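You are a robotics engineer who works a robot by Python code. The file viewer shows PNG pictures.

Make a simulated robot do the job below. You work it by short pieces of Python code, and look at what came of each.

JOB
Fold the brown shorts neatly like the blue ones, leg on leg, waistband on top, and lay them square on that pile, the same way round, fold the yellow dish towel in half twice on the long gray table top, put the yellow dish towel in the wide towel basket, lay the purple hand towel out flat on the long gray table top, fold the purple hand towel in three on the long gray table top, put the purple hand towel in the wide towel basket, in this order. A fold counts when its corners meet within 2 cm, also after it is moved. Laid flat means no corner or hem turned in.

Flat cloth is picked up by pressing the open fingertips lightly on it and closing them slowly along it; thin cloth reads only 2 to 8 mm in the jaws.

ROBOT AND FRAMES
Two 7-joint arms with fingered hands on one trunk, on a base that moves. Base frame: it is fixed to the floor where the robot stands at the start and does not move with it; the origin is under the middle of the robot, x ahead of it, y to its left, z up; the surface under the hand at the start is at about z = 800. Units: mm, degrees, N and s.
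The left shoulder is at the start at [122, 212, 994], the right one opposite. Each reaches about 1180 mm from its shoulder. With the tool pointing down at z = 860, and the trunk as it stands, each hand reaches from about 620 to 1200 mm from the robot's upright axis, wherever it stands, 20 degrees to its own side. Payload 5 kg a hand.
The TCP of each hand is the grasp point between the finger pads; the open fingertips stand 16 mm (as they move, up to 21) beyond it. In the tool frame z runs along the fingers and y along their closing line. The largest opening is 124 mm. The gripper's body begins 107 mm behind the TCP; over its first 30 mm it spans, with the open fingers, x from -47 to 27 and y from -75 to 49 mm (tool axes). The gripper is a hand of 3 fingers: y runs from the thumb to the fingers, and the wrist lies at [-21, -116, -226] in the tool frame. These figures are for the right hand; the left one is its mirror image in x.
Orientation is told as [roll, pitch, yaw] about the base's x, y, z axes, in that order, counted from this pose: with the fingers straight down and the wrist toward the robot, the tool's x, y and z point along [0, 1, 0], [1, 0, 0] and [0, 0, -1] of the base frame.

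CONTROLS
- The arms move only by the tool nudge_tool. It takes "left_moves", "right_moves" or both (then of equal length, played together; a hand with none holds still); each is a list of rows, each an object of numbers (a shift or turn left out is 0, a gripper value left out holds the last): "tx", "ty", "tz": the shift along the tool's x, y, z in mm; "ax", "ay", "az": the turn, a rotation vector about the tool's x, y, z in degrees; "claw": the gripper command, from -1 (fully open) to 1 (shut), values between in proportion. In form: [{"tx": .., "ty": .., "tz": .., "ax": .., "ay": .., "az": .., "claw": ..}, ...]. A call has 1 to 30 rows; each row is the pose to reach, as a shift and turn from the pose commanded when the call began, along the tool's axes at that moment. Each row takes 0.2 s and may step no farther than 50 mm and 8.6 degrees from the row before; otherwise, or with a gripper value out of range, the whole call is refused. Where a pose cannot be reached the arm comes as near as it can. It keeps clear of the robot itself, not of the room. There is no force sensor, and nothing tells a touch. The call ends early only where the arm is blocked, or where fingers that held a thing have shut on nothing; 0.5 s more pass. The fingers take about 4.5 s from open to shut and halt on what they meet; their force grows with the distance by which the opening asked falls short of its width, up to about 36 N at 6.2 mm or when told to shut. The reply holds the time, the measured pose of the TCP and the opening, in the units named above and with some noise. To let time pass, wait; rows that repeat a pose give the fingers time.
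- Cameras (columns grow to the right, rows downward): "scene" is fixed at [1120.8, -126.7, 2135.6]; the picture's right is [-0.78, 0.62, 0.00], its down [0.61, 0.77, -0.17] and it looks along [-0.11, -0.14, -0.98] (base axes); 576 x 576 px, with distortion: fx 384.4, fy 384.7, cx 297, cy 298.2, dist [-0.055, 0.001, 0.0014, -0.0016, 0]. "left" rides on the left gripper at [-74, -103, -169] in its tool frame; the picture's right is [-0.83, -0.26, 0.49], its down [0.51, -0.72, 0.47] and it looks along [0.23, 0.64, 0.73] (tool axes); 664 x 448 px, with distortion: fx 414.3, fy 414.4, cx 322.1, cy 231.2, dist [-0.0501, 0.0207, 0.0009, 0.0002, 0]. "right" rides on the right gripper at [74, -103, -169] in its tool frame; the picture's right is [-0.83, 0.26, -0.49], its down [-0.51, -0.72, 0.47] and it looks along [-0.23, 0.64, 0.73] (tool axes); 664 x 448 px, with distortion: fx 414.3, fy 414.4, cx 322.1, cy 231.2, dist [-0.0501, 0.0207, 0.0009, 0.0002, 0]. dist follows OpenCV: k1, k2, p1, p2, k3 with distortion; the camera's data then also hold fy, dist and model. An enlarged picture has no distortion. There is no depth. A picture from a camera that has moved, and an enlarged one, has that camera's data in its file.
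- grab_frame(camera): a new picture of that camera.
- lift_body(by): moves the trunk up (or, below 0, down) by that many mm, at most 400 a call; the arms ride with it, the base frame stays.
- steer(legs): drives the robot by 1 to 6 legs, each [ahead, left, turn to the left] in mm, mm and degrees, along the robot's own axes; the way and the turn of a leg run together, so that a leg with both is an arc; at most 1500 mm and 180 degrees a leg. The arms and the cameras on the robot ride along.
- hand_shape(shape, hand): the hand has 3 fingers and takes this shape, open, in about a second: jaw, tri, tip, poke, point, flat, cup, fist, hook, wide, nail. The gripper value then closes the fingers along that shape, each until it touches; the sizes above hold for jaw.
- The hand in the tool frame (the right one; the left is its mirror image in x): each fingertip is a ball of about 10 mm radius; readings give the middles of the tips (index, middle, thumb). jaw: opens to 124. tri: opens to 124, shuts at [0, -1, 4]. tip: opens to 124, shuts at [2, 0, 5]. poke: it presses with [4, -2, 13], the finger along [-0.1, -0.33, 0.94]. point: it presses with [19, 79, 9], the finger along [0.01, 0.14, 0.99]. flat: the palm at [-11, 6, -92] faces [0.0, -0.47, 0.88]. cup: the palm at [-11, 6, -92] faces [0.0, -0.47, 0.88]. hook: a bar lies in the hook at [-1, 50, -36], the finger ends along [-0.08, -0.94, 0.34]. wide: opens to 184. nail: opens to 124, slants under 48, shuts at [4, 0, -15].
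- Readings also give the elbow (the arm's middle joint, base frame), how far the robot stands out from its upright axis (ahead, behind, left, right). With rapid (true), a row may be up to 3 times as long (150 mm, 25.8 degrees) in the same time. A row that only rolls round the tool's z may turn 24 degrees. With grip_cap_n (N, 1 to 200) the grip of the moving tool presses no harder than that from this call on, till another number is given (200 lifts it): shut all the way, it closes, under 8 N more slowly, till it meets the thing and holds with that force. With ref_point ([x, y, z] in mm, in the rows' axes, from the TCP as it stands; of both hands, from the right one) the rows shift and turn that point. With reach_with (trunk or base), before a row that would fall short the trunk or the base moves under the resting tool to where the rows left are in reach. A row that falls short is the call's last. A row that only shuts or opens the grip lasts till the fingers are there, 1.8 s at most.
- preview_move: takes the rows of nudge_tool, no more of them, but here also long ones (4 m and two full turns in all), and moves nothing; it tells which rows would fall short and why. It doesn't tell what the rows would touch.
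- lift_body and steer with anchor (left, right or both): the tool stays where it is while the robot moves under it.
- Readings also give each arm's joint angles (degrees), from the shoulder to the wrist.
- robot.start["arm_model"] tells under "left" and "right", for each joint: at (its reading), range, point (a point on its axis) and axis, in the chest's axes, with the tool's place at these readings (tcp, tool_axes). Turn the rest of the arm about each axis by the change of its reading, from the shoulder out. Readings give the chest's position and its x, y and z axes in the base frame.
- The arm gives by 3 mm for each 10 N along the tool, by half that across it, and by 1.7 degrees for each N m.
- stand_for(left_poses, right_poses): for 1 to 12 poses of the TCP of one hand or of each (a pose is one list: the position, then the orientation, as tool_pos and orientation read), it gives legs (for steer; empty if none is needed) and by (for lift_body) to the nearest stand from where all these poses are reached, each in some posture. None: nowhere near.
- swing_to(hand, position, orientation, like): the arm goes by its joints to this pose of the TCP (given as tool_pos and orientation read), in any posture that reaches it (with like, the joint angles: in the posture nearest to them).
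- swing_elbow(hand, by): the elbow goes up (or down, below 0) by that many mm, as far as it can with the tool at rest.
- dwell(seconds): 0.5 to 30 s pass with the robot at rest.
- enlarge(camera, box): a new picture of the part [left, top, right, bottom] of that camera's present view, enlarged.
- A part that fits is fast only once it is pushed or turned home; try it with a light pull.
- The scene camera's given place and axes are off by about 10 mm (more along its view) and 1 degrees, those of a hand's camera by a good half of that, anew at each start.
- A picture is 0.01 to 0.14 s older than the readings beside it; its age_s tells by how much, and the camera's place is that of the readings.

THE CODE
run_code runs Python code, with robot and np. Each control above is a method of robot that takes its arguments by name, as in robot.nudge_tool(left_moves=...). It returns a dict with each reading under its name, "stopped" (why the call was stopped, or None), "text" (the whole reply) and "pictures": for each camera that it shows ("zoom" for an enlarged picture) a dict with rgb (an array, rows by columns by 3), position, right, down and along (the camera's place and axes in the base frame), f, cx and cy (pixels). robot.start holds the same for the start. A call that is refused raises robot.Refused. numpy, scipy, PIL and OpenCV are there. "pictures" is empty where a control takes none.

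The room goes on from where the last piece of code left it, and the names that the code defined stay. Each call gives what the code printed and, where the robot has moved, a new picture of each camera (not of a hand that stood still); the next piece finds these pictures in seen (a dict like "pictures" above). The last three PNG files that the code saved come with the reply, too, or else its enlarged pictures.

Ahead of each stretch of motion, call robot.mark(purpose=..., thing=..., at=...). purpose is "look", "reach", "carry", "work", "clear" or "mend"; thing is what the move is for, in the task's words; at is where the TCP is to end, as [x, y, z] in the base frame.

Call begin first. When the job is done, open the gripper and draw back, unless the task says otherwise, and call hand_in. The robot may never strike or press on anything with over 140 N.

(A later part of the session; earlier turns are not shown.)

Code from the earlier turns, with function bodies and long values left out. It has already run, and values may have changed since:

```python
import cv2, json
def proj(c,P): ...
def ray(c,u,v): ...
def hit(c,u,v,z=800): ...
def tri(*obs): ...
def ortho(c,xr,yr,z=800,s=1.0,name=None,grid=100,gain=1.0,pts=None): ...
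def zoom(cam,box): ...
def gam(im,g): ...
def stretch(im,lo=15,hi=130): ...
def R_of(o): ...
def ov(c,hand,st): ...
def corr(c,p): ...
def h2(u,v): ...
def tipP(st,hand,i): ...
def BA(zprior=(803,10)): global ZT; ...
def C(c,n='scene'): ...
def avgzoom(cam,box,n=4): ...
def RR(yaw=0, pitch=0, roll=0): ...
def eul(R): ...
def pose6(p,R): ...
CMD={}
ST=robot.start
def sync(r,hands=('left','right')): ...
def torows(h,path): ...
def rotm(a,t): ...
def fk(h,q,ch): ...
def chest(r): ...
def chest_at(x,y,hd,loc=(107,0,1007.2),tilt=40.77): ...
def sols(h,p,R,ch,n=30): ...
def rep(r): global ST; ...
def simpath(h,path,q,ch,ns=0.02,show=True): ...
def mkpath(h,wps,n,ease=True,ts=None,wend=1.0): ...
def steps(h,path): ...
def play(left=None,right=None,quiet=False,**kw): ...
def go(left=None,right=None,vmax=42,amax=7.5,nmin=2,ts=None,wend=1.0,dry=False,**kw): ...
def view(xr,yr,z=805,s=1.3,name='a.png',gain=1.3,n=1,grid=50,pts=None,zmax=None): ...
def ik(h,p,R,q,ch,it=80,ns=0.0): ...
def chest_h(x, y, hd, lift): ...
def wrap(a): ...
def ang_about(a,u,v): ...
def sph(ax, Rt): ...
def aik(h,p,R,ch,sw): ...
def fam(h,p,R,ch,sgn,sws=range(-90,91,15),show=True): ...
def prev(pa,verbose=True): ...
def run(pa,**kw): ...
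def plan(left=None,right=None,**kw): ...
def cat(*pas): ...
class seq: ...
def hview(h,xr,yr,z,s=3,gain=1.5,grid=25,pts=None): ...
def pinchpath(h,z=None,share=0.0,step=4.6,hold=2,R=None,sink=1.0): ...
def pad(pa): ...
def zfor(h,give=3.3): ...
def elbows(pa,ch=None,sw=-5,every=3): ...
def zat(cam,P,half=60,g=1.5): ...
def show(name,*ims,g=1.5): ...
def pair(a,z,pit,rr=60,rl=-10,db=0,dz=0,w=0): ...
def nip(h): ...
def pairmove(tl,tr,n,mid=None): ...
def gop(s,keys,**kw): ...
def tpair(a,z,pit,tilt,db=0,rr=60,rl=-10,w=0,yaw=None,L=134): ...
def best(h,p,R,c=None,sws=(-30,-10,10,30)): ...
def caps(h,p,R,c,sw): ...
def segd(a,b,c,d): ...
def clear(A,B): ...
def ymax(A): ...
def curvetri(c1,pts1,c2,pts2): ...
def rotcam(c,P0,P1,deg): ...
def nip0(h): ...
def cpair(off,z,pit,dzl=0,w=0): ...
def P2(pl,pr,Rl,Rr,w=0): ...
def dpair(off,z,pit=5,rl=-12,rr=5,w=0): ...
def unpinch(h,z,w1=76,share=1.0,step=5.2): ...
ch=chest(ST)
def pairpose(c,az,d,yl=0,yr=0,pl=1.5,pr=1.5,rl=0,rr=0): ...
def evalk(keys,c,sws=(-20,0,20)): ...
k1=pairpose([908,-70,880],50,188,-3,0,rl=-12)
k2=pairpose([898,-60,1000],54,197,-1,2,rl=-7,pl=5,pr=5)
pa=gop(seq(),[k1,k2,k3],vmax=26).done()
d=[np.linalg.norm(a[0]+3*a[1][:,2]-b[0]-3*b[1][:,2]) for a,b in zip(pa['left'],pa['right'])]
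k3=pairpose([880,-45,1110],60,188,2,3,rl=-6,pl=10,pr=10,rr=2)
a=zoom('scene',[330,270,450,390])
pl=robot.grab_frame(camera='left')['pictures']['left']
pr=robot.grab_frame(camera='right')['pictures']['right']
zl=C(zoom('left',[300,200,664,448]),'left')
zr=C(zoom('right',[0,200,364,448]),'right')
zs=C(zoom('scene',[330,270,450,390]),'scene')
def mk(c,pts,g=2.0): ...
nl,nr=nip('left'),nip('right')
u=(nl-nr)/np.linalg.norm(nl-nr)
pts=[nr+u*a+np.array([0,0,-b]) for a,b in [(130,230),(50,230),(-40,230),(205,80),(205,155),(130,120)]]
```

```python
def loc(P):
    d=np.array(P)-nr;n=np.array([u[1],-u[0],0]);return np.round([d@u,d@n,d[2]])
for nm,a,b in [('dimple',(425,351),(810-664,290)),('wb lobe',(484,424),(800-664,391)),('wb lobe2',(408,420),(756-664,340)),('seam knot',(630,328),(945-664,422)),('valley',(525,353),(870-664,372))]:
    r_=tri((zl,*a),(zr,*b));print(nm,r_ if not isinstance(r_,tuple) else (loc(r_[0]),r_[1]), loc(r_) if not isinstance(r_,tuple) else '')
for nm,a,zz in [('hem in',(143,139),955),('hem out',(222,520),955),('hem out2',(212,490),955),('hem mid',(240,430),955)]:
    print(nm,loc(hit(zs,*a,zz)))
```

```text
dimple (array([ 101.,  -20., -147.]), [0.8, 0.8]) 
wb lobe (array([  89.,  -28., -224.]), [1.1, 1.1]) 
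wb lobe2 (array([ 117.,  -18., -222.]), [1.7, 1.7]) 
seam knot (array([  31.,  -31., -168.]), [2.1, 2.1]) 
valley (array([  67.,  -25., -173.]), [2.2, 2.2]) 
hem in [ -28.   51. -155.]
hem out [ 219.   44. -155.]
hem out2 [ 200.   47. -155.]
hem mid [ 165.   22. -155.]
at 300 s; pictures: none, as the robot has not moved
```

```python
e1=np.array([np.cos(np.radians(-4.5)),np.sin(np.radians(-4.5)),0]);e2=np.array([-e1[1],e1[0],0]);OB=np.array([605,267,0.])
def dk(l,z,p=0,yl=6,yr=4,d=187,rl=-3,rr=5,s=140): return pairpose(OB+l*e1+s*e2+np.array([0,0,z]),85.5,d,yl,yr,pl=p,pr=p,rl=rl,rr=rr)
for x,y,hd in [(96,-237,25),(96,-237,35),(40,-237,25),(40,-237,35),(0,-237,30),(40,-190,25),(150,-237,35)]:
  for lf in (270,370):
    keys=[dk(-30,1080,0),dk(35,990,0),dk(125,982,0),dk(217,855,0)]
    print(x,y,hd,lf,evalk(keys,chest_h(x,y,hd,lf)))
```

```text
96 -237 25 270 [(46, 16, 21, 587, 461), (58, 18, 21, 582, 461), (59, 24, 21, 575, 444), (48, 23, 21, 567, 388)]
96 -237 25 370 [(54, 15, 21, 587, 453), (64, 19, 21, 582, 443), (62, 22, 21, 575, 420), (27, 18, 21, 567, 319)]
96 -237 35 270 [(50, 20, 21, 587, 454), (58, 27, 21, 582, 447), (57, 33, 21, 575, 422), (34, 34, 21, 567, 342)]
96 -237 35 370 None
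40 -237 25 270 [(48, 19, 21, 587, 461), (59, 21, 21, 582, 453), (58, 24, 21, 575, 423), (29, 22, 21, 567, 330)]
40 -237 25 370 None
40 -237 35 270 None
40 -237 35 370 None
0 -237 30 270 None
0 -237 30 370 None
40 -190 25 270 [(48, 24, 21, 599, 508), (59, 26, 21, 593, 501), (58, 28, 21, 577, 474), (42, 29, 21, 567, 398)]
40 -190 25 370 None
150 -237 35 270 [(48, 18, 21, 587, 452), (57, 24, 21, 582, 453), (57, 29, 21, 575, 440), (51, 32, 21, 567, 388)]
150 -237 35 370 [(54, 23, 21, 587, 441), (61, 26, 21, 582, 434), (59, 30, 21, 575, 414), (31, 33, 21, 567, 325)]
at 300 s; pictures: none, as the robot has not moved
```

```python
robot.mark(purpose='carry',thing='brown shorts',at=[586,409,1085])
sv={h:CMD[h] for h in CMD}
r=robot.steer(legs=[[0,0,25]]);rep(r);sync(r)
for h in CMD: CMD[h]=(CMD[h][0],CMD[h][1],0)
print(nip('left'),nip('right'),np.linalg.norm(nip('left')-nip('right')))
ch=chest(ST)
k=dk(-25,1080,-3)
print(evalk([k],ch))
pa=gop(seq(),[k],vmax=24).done()
r=run(pa)
pl=robot.grab_frame(camera='left')['pictures']['left'];pr=robot.grab_frame(camera='right')['pictures']['right']
show('b.png',pl,pr,g=1.5)
zs=C(zoom('scene',[420,340,576,496]),'scene');show('a.png',zs,g=1.6)
```

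```text
t 302.1 stopped None
left [726.3, 369.1, 1112.7] [-6.0, -9.8, -2.6] w 3.0 err [-200.4  332.2   -0.2] q [133.7, 51.1, -111.2, 91.6, 103.8, -36.2, 5.0] el [137.1, 440.8, 1356.0] tips [[-11.9, 13.1, 4.9], [14.4, 12.6, 3.4], [-1.3, -7.9, 1.6]]
right [711.9, 183.1, 1112.5] [1.8, -9.8, -1.4] w 7.0 err [-120.6  309.4   -0.5] q [129.9, 18.0, -100.8, 104.0, 59.6, -100.3, 115.6] el [706.0, -255.9, 1377.2] tips [[6.5, 15.1, 5.4], [-16.2, 12.0, 3.3], [3.1, -8.5, 1.8]]
base [95.7, -234.3, 30.5] chest [135.0, -212.0, 1272.6] [0.7818, 0.4583, -0.4228] [-457.0, 107.0]
[ 726.79  368.76 1109.76] [ 712.41  183.18 1109.55] 186.13842344743003
[(48, 23, 21, 587, 458)]
{"left joints allow a turn about the tool's z of": [110.0, -70.0], "right joints allow a turn about the tool's z of": [70.0, -260.0]}
t 305.0 stopped None
left [600.0, 501.1, 1084.6] [-3.0, 2.7, 1.3] w 2.9 err [ 1.5 -0.8  1.6] q [136.0, 60.4, -114.1, 87.6, 106.8, -51.0, -5.9] el [59.1, 452.0, 1346.1] tips [[-11.9, 13.1, 4.9], [14.4, 12.6, 3.4], [0.2, -8.2, 1.7]]
right [585.0, 315.2, 1085.1] [5.1, 3.0, -0.6] w 7.0 err [1.1 0.1 2.1] q [124.2, 2.1, -94.4, 90.6, 67.2, -98.4, 119.4] el [657.1, -131.2, 1340.1] tips [[6.5, 15.1, 5.4], [-16.5, 11.6, 3.4], [3.1, -8.5, 1.8]]
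base [95.9, -234.3, 30.5] chest [135.9, -212.4, 1273.5] [0.7821, 0.4586, -0.4218] [-457.0, 107.0]
at 306 s; pictures: scene, right, left, b.png, a.png
```

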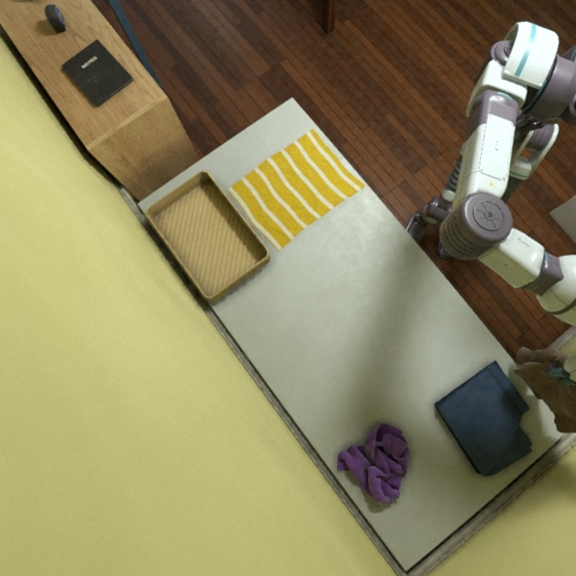

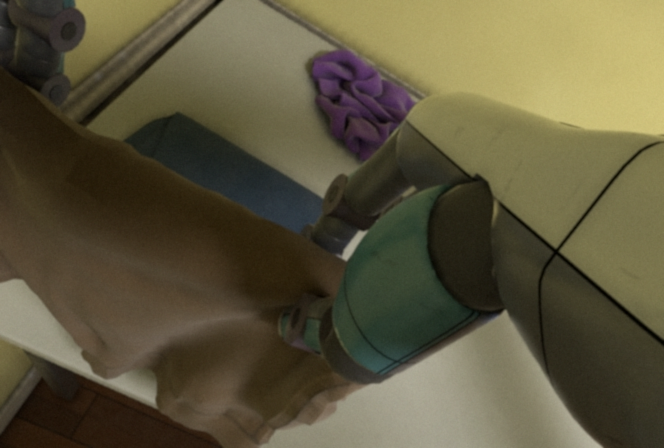

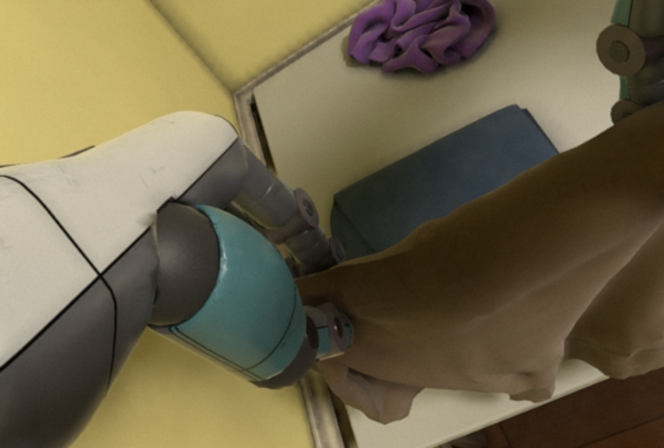

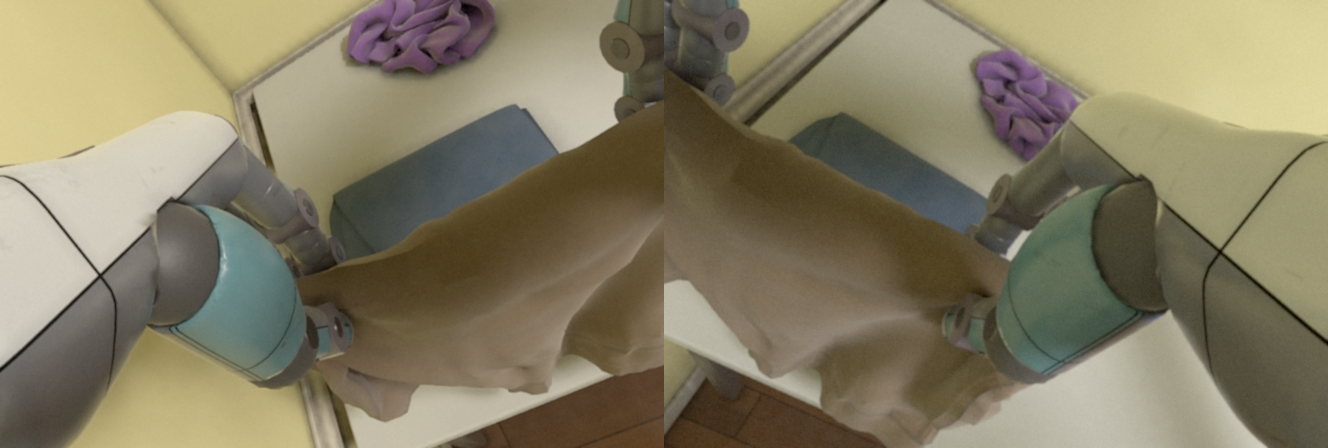

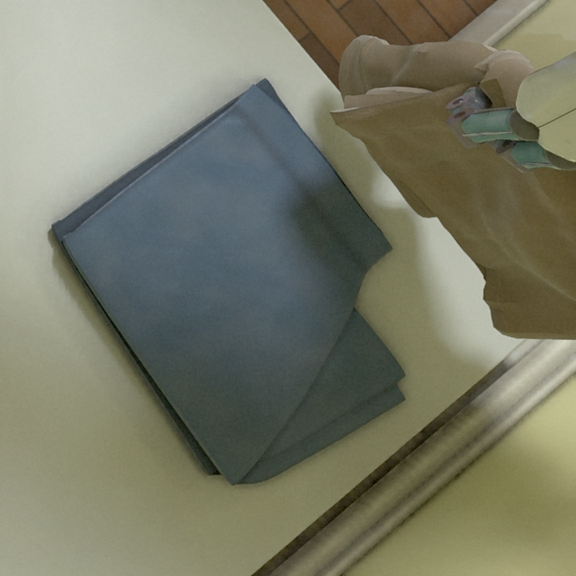

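```python
zl=C(zoom('left',[300,220,664,448]),'left');zr=C(zoom('right',[40,240,380,448]),'right')
zs=C(zoom('scene',[496,330,576,440]),'scene')
nl,nr=nip('left'),nip('right');u=(nl-nr)/np.linalg.norm(nl-nr);nn=np.array([u[1],-u[0],0])
pts=[nr+u*a+nn*c+np.array([0,0,-b]) for a,c,b in [(130,-30,222),(50,-30,222),(-45,-30,222),(-25,20,155),(215,20,155)]]
show('b.png',mk(zl,pts),mk(zr,pts));show('a.png',mk(zs,pts,1.7))
```

```text
at 306 s; pictures: b.png, a.png
```

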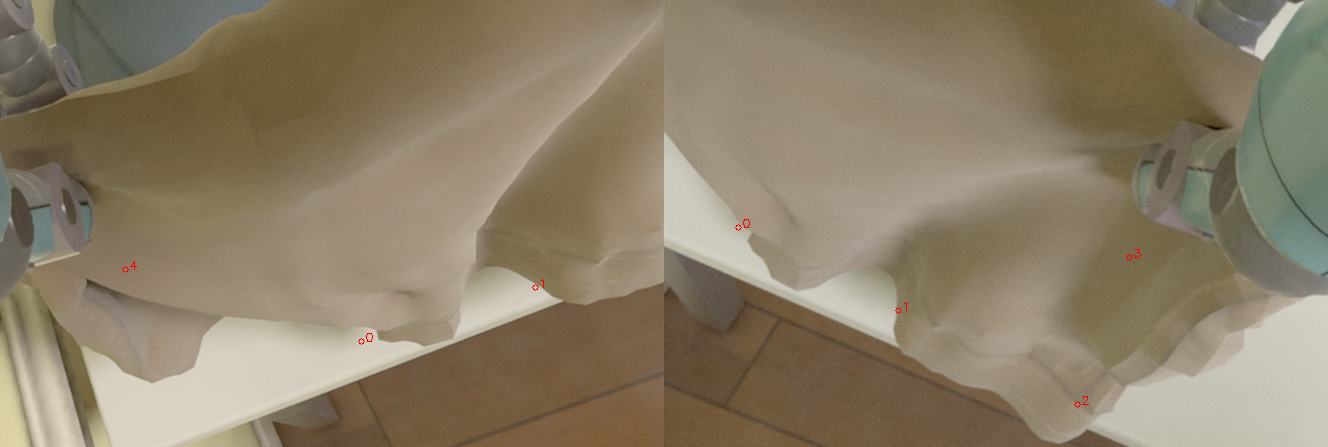

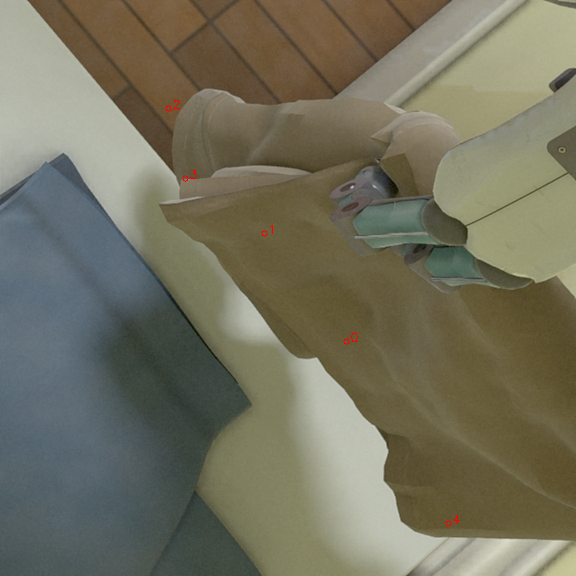

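```python
def T(nm,*o):
    P,e=tri(*o);print(nm,loc(P),e,np.round(P))
T('curl corner',(zr,1060-664,442),(zs,203,90))
T('D?',(zr,1113-664,408),(zs,175,150))
T('D??',(zr,1113-664,408),(zs,181,180))
T('hem in top',(zr,1243-664,347),(zs,161,205))
T('hem in 2',(zr,1200-664,374),(zs,183,186))
T('knot',(zr,935-664,327),(zl,603,260))
T('lobe',(zr,800-664,288),(zl,450,343))
T('lobe A',(zr,748-664,238),(zl,380,339))
T('wb1',(zr,898-664,343),(zl,583,305))
T('hem out',(zs,415,532),(zl,152,381))
T('hem out b',(zs,385,480),(zl,200,360))
a=zoom('right',[200,340,370,448]);b=zoom('scene',[510,340,560,390]);show('a.png',a,b,g=2)
```

```text
curl corner [ -44.  -50. -212.] [1.7, 1.7] [531. 276. 868.]
D? [ -42.  -18. -198.] [17.5, 17.5] [563. 275. 882.]
D?? [ -34.  -13. -192.] [26.5, 26.5] [568. 283. 888.]
hem in top [ -53.   26. -134.] [35.9, 35.9] [606. 260. 946.]
hem in 2 [ -47.    8. -144.] [30.2, 30.2] [588. 267. 936.]
knot [  34.  -38. -164.] [1.5, 1.5] [549. 352. 916.]
lobe [  93.  -40. -230.] [0.8, 0.8] [551. 412. 850.]
lobe A [ 122.  -33. -211.] [0.5, 0.5] [560. 439. 869.]
wb1 [  43.  -46. -191.] [0.2, 0.2] [541. 362. 889.]
hem out [ 255.  -10. -262.] [6.4, 6.4] [594. 571. 818.]
hem out b [ 219.  -10. -252.] [3.3, 3.3] [591. 534. 828.]
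at 306 s; pictures: a.png
```

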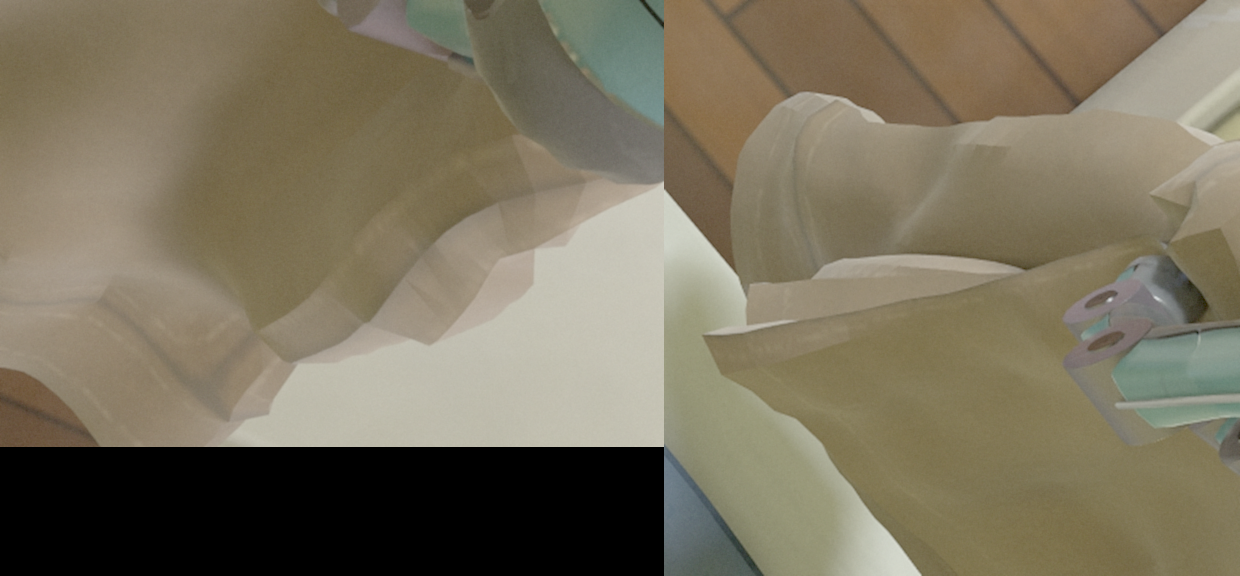

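```python
robot.mark(purpose='carry',thing='brown shorts',at=[660,402,992])
ks=[dk(-65,1040,-3),dk(-62,1003,-3),dk(-10,1000,-4),dk(42,995,-5)]
print(evalk(ks,ch))
pa=gop(seq(),ks,vmax=20).done()
r=run(pa)
pl=robot.grab_frame(camera='left')['pictures']['left'];pr=robot.grab_frame(camera='right')['pictures']['right']
show('b.png',pl,pr,g=1.6)
zs=C(zoom('scene',[446,330,576,460]),'scene');show('a.png',zs,g=1.6)
```

```text
[(51, 21, 21, 590, 458), (52, 20, 21, 590, 458), (58, 24, 21, 586, 458), (58, 26, 21, 582, 450)]
{"left joints allow a turn about the tool's z of": [90.0, -80.0], "right joints allow a turn about the tool's z of": [80.0, -250.0]}
t 310.9 stopped None
left [665.8, 495.7, 998.6] [-3.3, 4.9, 1.8] w 2.9 err [ 0.4 -0.9  0.6] q [127.8, 51.2, -114.6, 78.4, 107.9, -45.8, -6.6] el [142.0, 444.9, 1321.2] tips [[-11.9, 13.1, 4.9], [14.4, 12.6, 3.4], [0.2, -8.2, 1.7]]
right [650.8, 309.8, 998.2] [5.1, 5.1, -0.7] w 5.8 err [0.  0.  0.2] q [118.6, 5.5, -98.4, 86.4, 62.8, -90.7, 115.4] el [677.0, -153.1, 1288.0] tips [[13.0, 12.7, 4.5], [-15.6, 11.0, 4.0], [4.8, -10.0, 2.8]]
base [95.8, -234.4, 30.5] chest [135.8, -212.2, 1271.9] [0.7814, 0.4582, -0.4236] [-457.0, 107.0]
at 311 s; pictures: scene, right, left, b.png, a.png
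```

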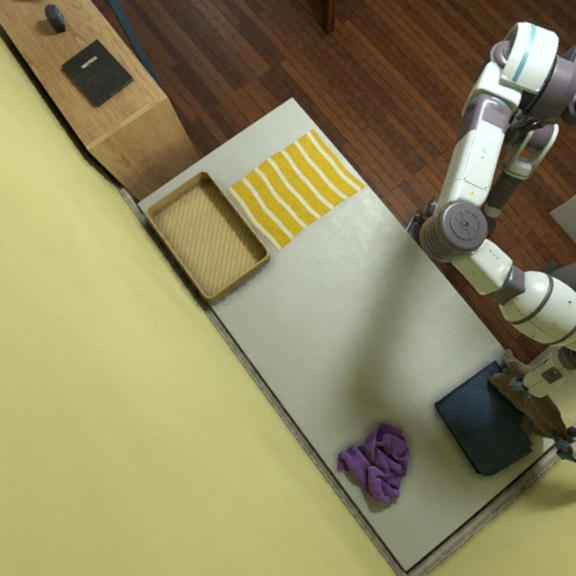

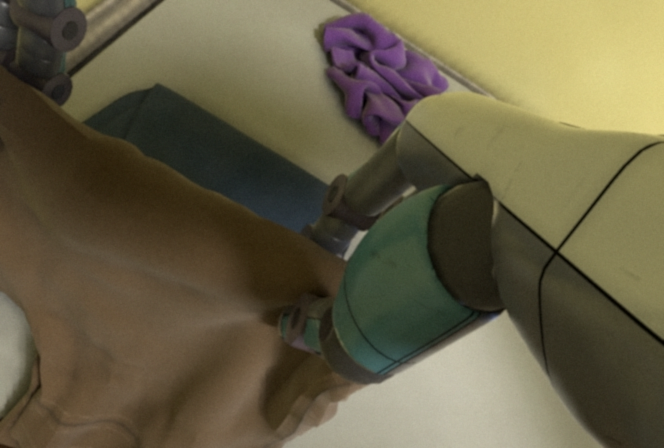

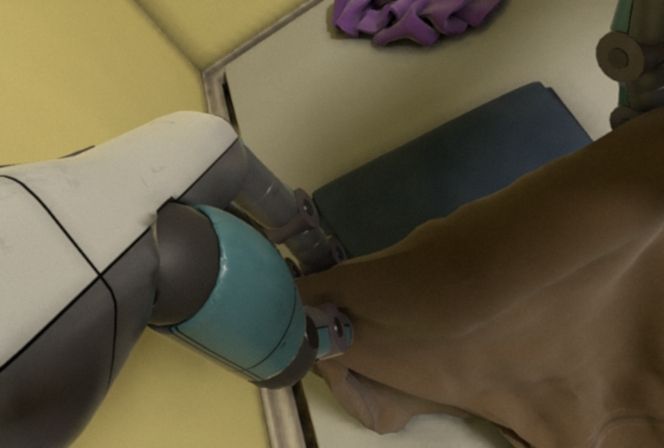

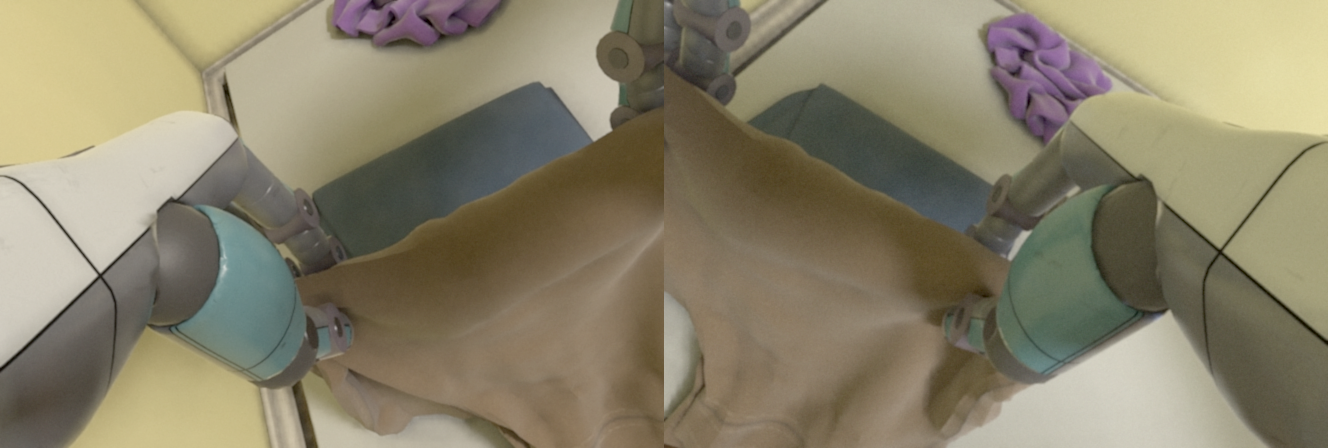

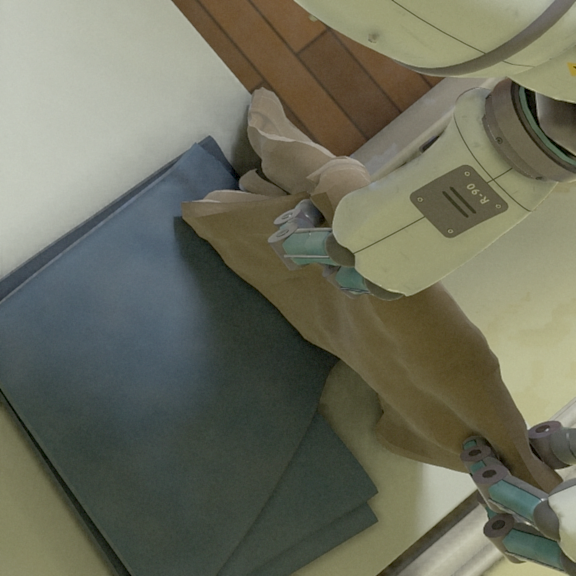

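```python
def ls(P): d=np.array(P)-OB;return np.round([d@e1,d@e2,P[2]])
for nm,a,zz in [('hem in',(181,210),840),('hem mid',(310,340),835),('hem out',(378,442),835),('hem out2',(380,405),835),('D',(262,92),815),('blue hem',(377,493),825),('blue hem low',(377,521),810),('blue wb R',(200,146),825),('blue wb R low',(210,137),812)]:
    print(nm,ls(hit(zs,*a,zz)))
zl=C(zoom('left',[280,330,560,448]),'left');zr=C(zoom('right',[200,330,380,448]),'right');z2=C(zoom('scene',[480,340,540,400]),'scene')
show('b.png',zl,zr,g=2);show('a.png',z2,g=1.8)
```

```text
hem in [ 67.  25. 840.]
hem mid [ 44. 161. 835.]
hem out [ 49. 249. 835.]
hem out2 [ 30. 229. 835.]
D [-57.  -6. 815.]
blue hem [ 70. 283. 825.]
blue hem low [ 78. 306. 810.]
blue wb R [ 17.  -2. 825.]
blue wb R low [  0.  -0. 812.]
at 311 s; pictures: b.png, a.png
```

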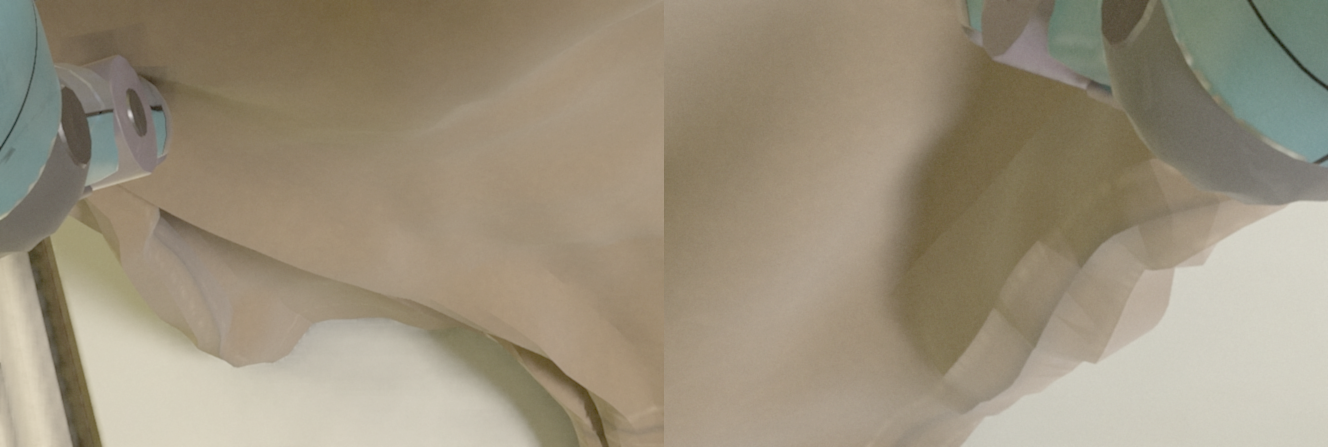

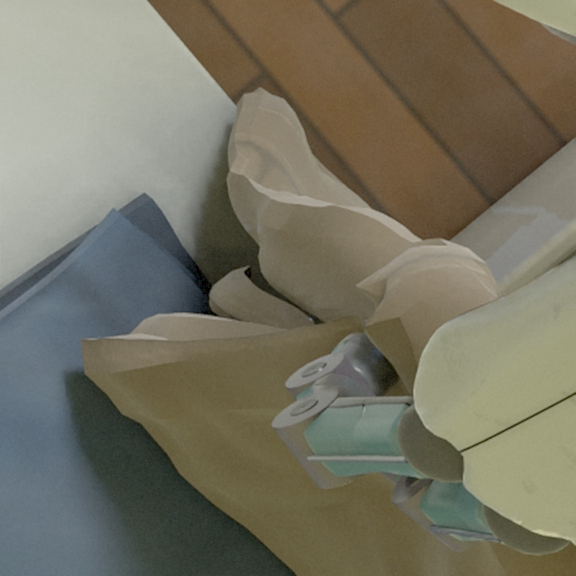

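```python
ks=[dk(75,988,-5),dk(112,975,-4),dk(140,953,-3)]
pa=gop(seq(),ks,vmax=16).done()
r=run(pa)
pl=robot.grab_frame(camera='left')['pictures']['left'];pr=robot.grab_frame(camera='right')['pictures']['right']
show('b.png',pl,pr,g=1.6)
zs=C(zoom('scene',[436,330,576,470]),'scene');show('a.png',zs,g=1.6)
```

```text
{"left joints allow a turn about the tool's z of": [50.0, -90.0], "right joints allow a turn about the tool's z of": [90.0, -170.0]}
t 313.7 stopped None
left [762.7, 488.7, 957.0] [-3.1, 2.8, 1.6] w 2.9 err [-0.3 -0.3  1. ] q [119.9, 39.8, -110.7, 63.4, 111.3, -42.8, -11.5] el [237.1, 417.8, 1285.1] tips [[-11.9, 13.1, 4.9], [14.4, 12.6, 3.4], [0.2, -8.2, 1.7]]
right [748.6, 301.5, 957.1] [5.1, 3.1, -0.6] w 5.8 err [ 0.2 -0.6  1.1] q [116.3, 8.1, -101.7, 78.6, 59.2, -83.0, 108.4] el [686.9, -171.9, 1268.1] tips [[13.0, 12.7, 4.5], [-15.6, 11.0, 4.0], [4.6, -10.1, 2.2]]
base [95.8, -234.3, 30.5] chest [135.6, -212.3, 1273.1] [0.782, 0.4586, -0.4221] [-457.0, 107.0]
at 314 s; pictures: scene, right, left, b.png, a.png
```

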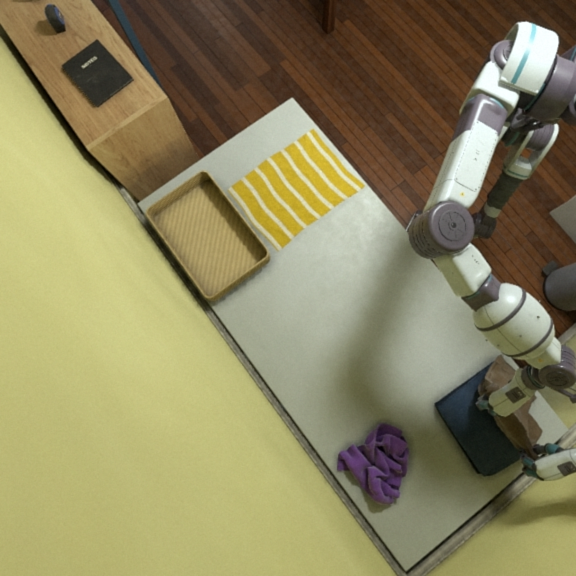

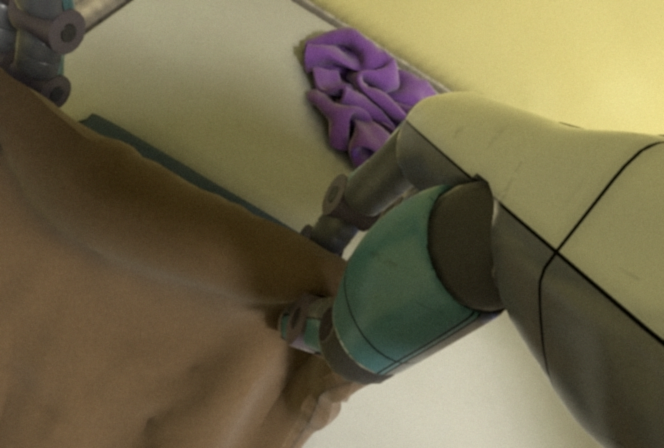

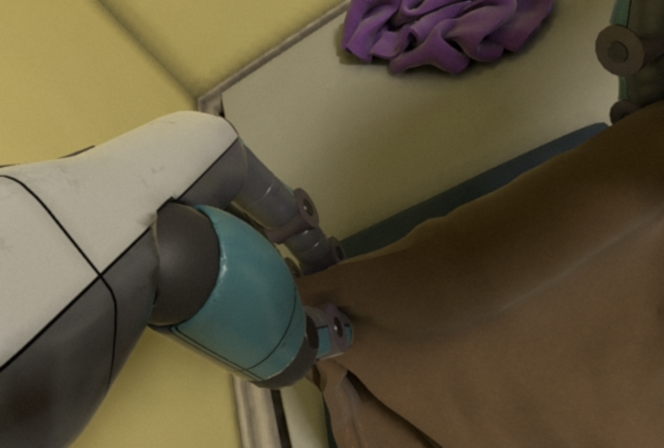

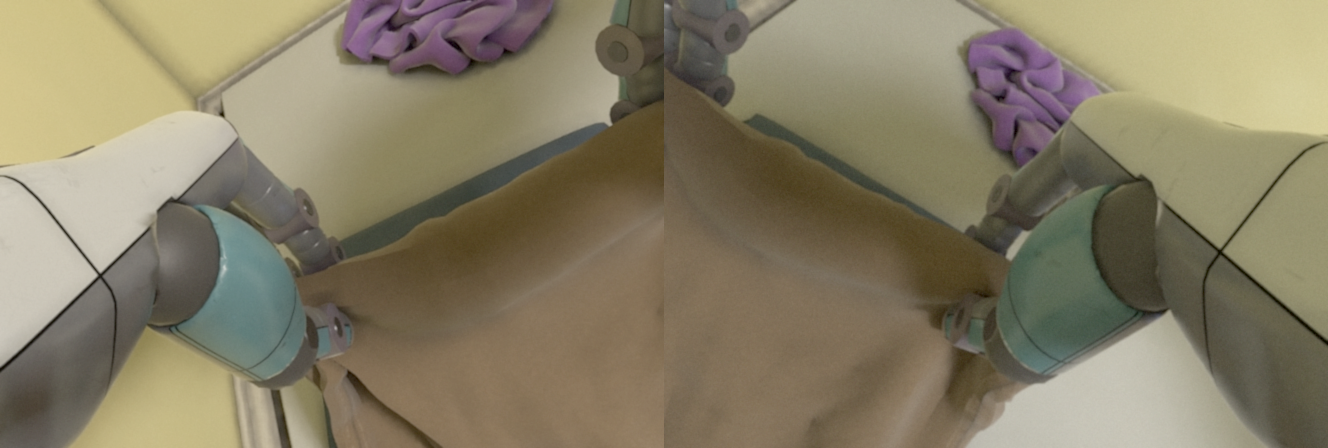

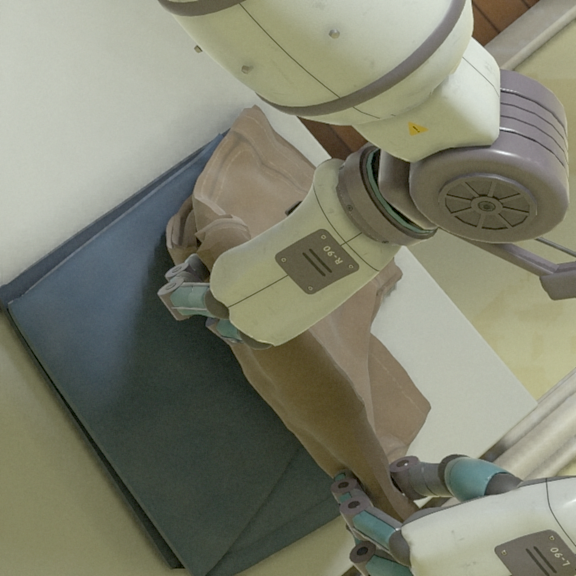

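```python
for nm,a,zz in [('D',(255,107),822),('A',(400,275),822),('hem out',(431,410),822),('hem mid',(372,335),825),('hem in',(170,225),835),('blue fold R',(8,305),828),('blue fold L',(190,572),828)]:
    print(nm,ls(hit(zs,*a,zz)))
view((540,940),(200,600),z=825,s=2,gain=1.7,n=2)
```

```text
D [-22.  -6. 822.]
A [-35. 173. 822.]
hem out [ 15. 273. 822.]
hem mid [ 18. 197. 825.]
hem in [107.  28. 835.]
blue fold R [261.   7. 828.]
blue fold L [265. 260. 828.]
at 314 s; pictures: a.png
```

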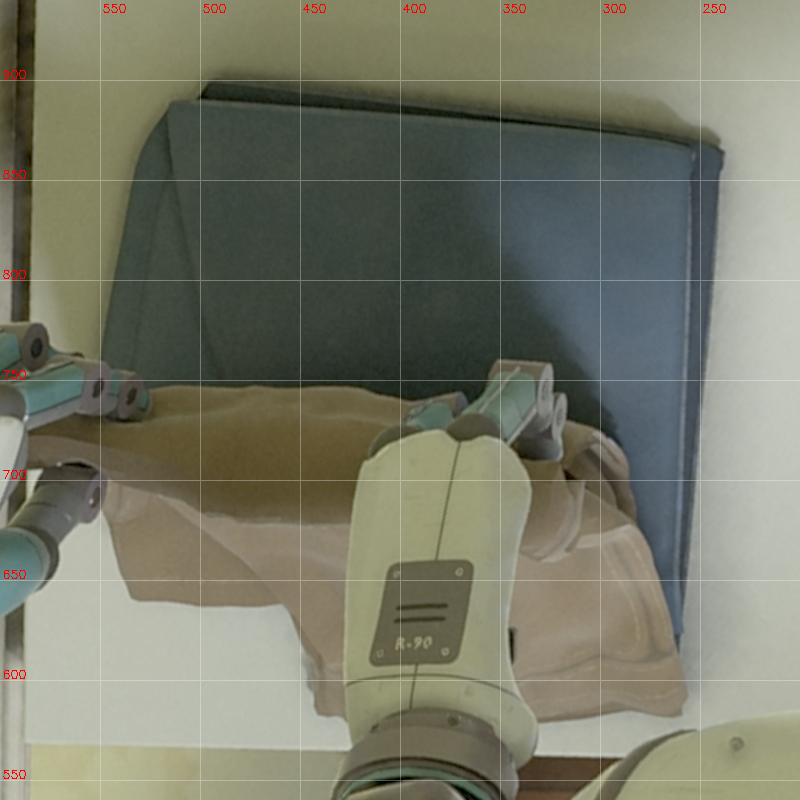

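```python
z2=C(zoom('scene',[465,350,515,400]),'scene');zr=C(zoom('right',[220,340,380,448]),'right');show('a.png',z2,zr,g=2)
```

```text
at 314 s; pictures: a.png
```

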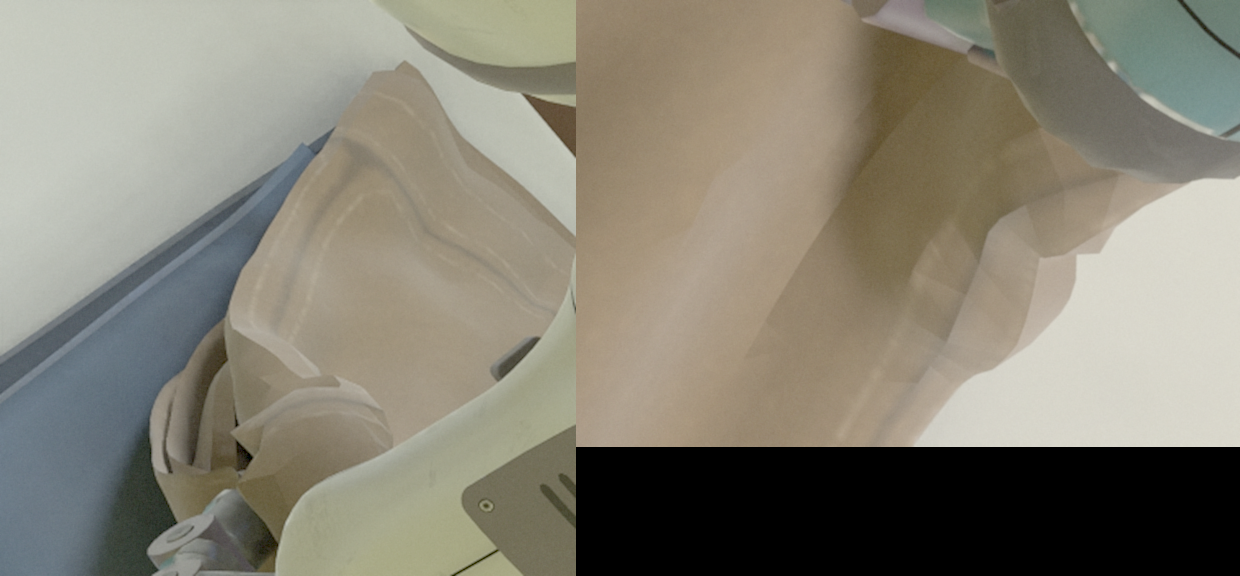

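```python
ks=[dk(165,950,-4),dk(194,915,-6),dk(210,878,-8),dk(216,852,-10)]
print(evalk(ks,ch))
robot.mark(purpose='carry',thing='brown shorts',at=[831,390,855])
pa=gop(seq(),ks,vmax=15).done()
r=run(pa)
pl=robot.grab_frame(camera='left')['pictures']['left'];pr=robot.grab_frame(camera='right')['pictures']['right']
show('b.png',pl,pr,g=1.6)
view((540,940),(200,600),z=830,s=2,gain=1.7,n=2)
```

```text
[(55, 29, 21, 572, 405), (44, 32, 21, 570, 376), (34, 31, 22, 569, 345), (24, 30, 22, 569, 314)]
{"left joints allow a turn about the tool's z of": [0.0, -60.0], "right joints allow a turn about the tool's z of": [50.0, -120.0]}
t 317.1 stopped None
left [838.9, 481.3, 857.6] [-2.8, 9.7, 1.6] w 2.9 err [-0.3 -1.7  2.6] q [107.8, 19.2, -104.7, 28.2, 116.4, -51.9, -25.7] el [376.2, 318.0, 1196.9] tips [[-11.9, 13.1, 4.9], [14.4, 12.6, 3.4], [0.2, -8.2, 1.7]]
right [824.7, 295.0, 857.2] [5.0, 9.8, -0.7] w 5.6 err [ 0.2 -1.1  2.3] q [108.3, 7.5, -101.2, 62.3, 61.3, -72.3, 96.4] el [682.0, -170.2, 1201.1] tips [[13.0, 12.7, 4.5], [-15.6, 11.0, 4.0], [4.6, -10.0, 3.4]]
base [95.8, -234.3, 30.5] chest [134.9, -213.2, 1272.5] [0.7819, 0.4586, -0.4223] [-457.0, 107.0]
at 319 s; pictures: scene, right, left, b.png, a.png
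```

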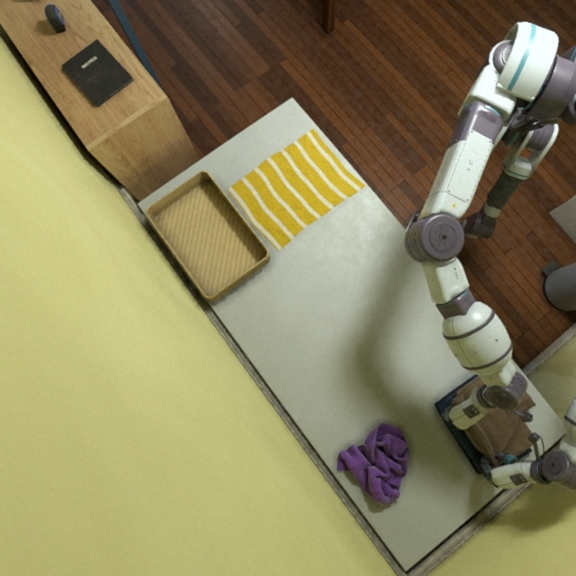

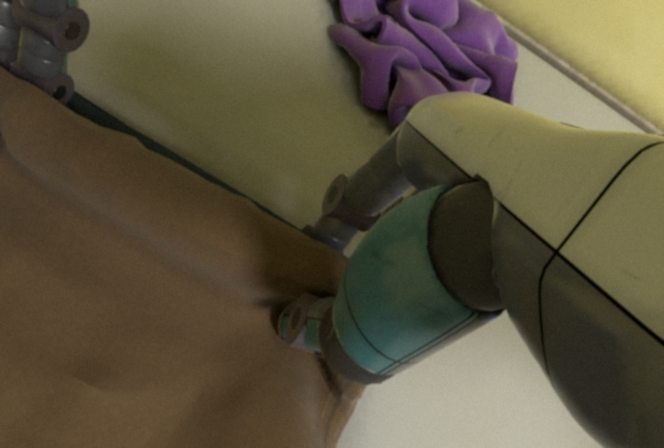

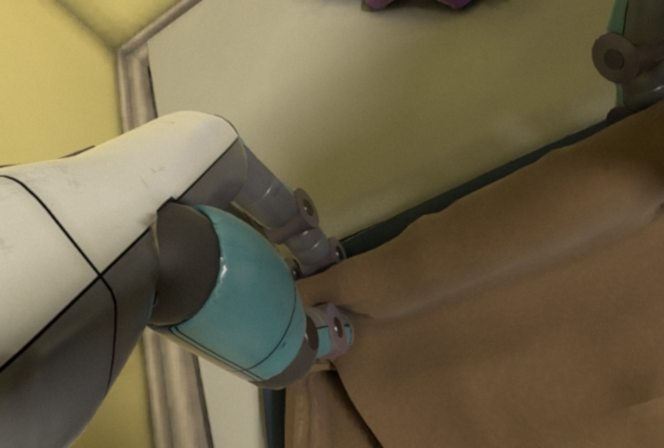

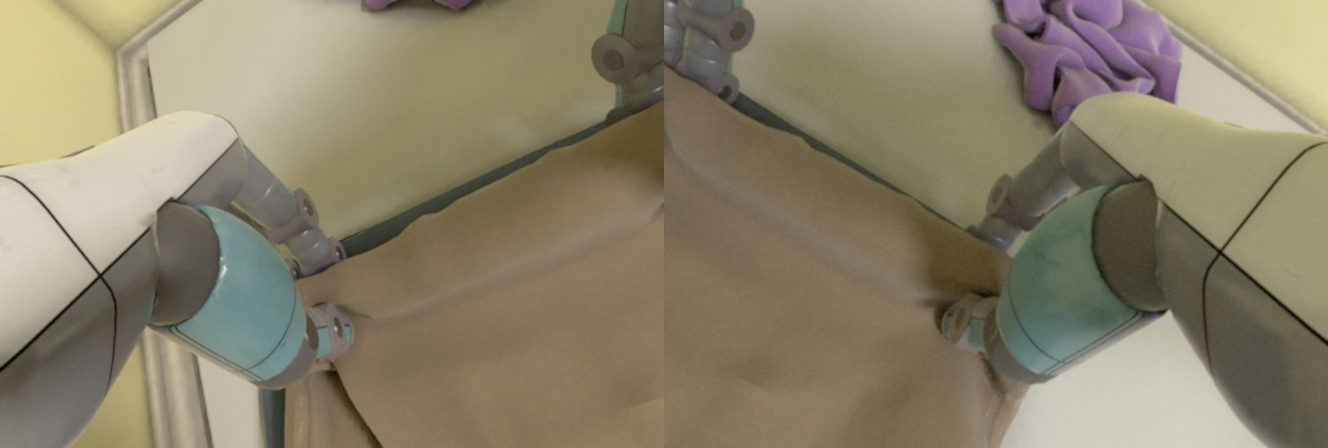

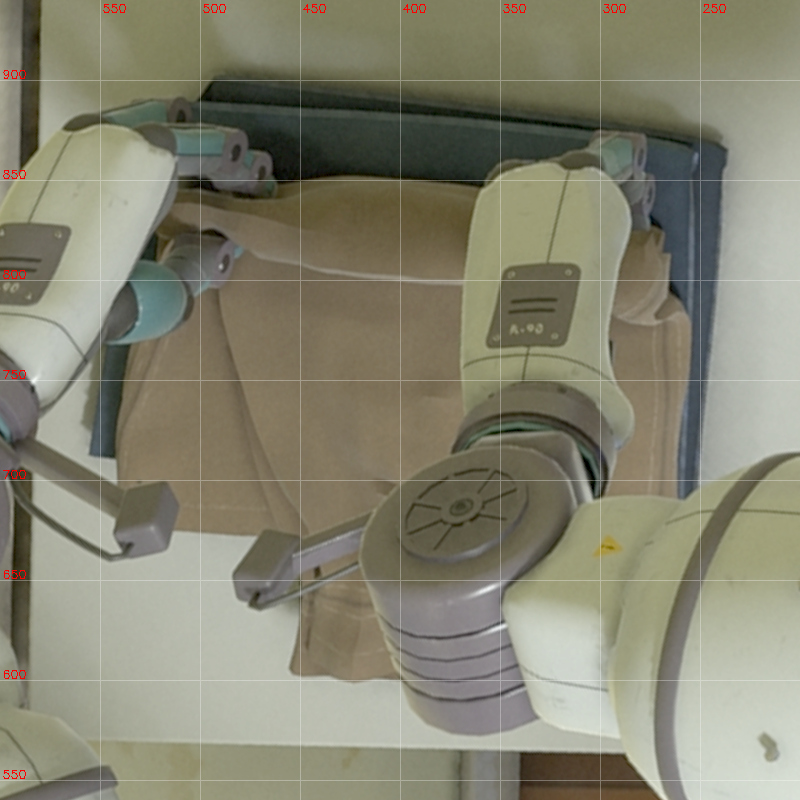

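```python
ks=[dk(216,852,-10),dk(228,860,-25),dk(236,862,-40),dk(290,885,-40)]
for x,y,hd in [(200,-234,30),(240,-234,30),(240,-200,30),(280,-234,30),(240,-234,38)]:
  for lf in (270,340):
    print(x,y,hd,lf,evalk(ks,chest_h(x,y,hd,lf)))
print({k:v for k,v in ST.items() if 'out' in k or 'stand' in k})
```

```text
200 -234 30 270 None
200 -234 30 340 None
240 -234 30 270 None
240 -234 30 340 None
240 -200 30 270 None
240 -200 30 340 None
280 -234 30 270 [(61, 28, 22, 569, 443), (45, 31, 23, 569, 420), (30, 32, 25, 571, 371), (20, 32, 25, 566, 303)]
280 -234 30 340 None
240 -234 38 270 None
240 -234 38 340 None
{"left joints allow a turn about the tool's z of": [0.0, -60.0], "right joints allow a turn about the tool's z of": [50.0, -120.0], 'stands out': [1080.0, 260.0, 430.0, 330.0]}
at 319 s; pictures: none, as the robot has not moved
```

```python
robot.mark(purpose='clear',thing='brown shorts',at=[864,388,862])
def dkw(l,z,p,w,**kw):
    k=dk(l,z,p,**kw);return tuple((a[0],a[1],w) for a in k)
s=seq();gop(s,[dk(227,857,-7)],vmax=8,nmin=3)
n=9;rows={'left':[],'right':[]}
for i in range(1,n+1):
    w=52*i/n;k=dkw(227+w/2+4*i/n,857+3*i/n,-7+7*i/n,w)
    rows['left'].append(k[0]);rows['right'].append(k[1])
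s.add(rows);pa=s.done()
r=run(pa)
pl=robot.grab_frame(camera='left')['pictures']['left'];pr=robot.grab_frame(camera='right')['pictures']['right']
show('b.png',pl,pr,g=1.6)
view((540,940),(200,600),z=835,s=2,gain=1.7,n=2)
```

```text
{"left joints allow a turn about the tool's z of": [0.0, -70.0], "right joints allow a turn about the tool's z of": [50.0, -70.0]}
t 322.2 stopped None
left [879.0, 479.4, 864.0] [-3.1, 0.2, 1.6] w 50.0 err [-0.5 -0.4  1. ] q [106.6, 18.7, -102.4, 27.2, 121.1, -43.8, -30.8] el [378.9, 313.9, 1188.9] tips [[-7.8, 35.4, 4.9], [15.9, 34.4, 4.3], [0.0, -36.5, 3.2]]
right [864.9, 291.9, 863.6] [4.9, -0.1, -0.7] w 48.8 err [ 0.  -1.   0.6] q [109.6, 7.2, -105.3, 62.2, 53.5, -70.9, 100.6] el [681.1, -166.9, 1210.9] tips [[8.7, 35.5, 4.8], [-15.9, 34.3, 5.3], [0.0, -36.2, 4.5]]
base [95.8, -234.4, 30.5] chest [135.2, -212.7, 1273.0] [0.7821, 0.4586, -0.4219] [-457.0, 107.0]
at 322 s; pictures: scene, right, left, b.png, a.png
```

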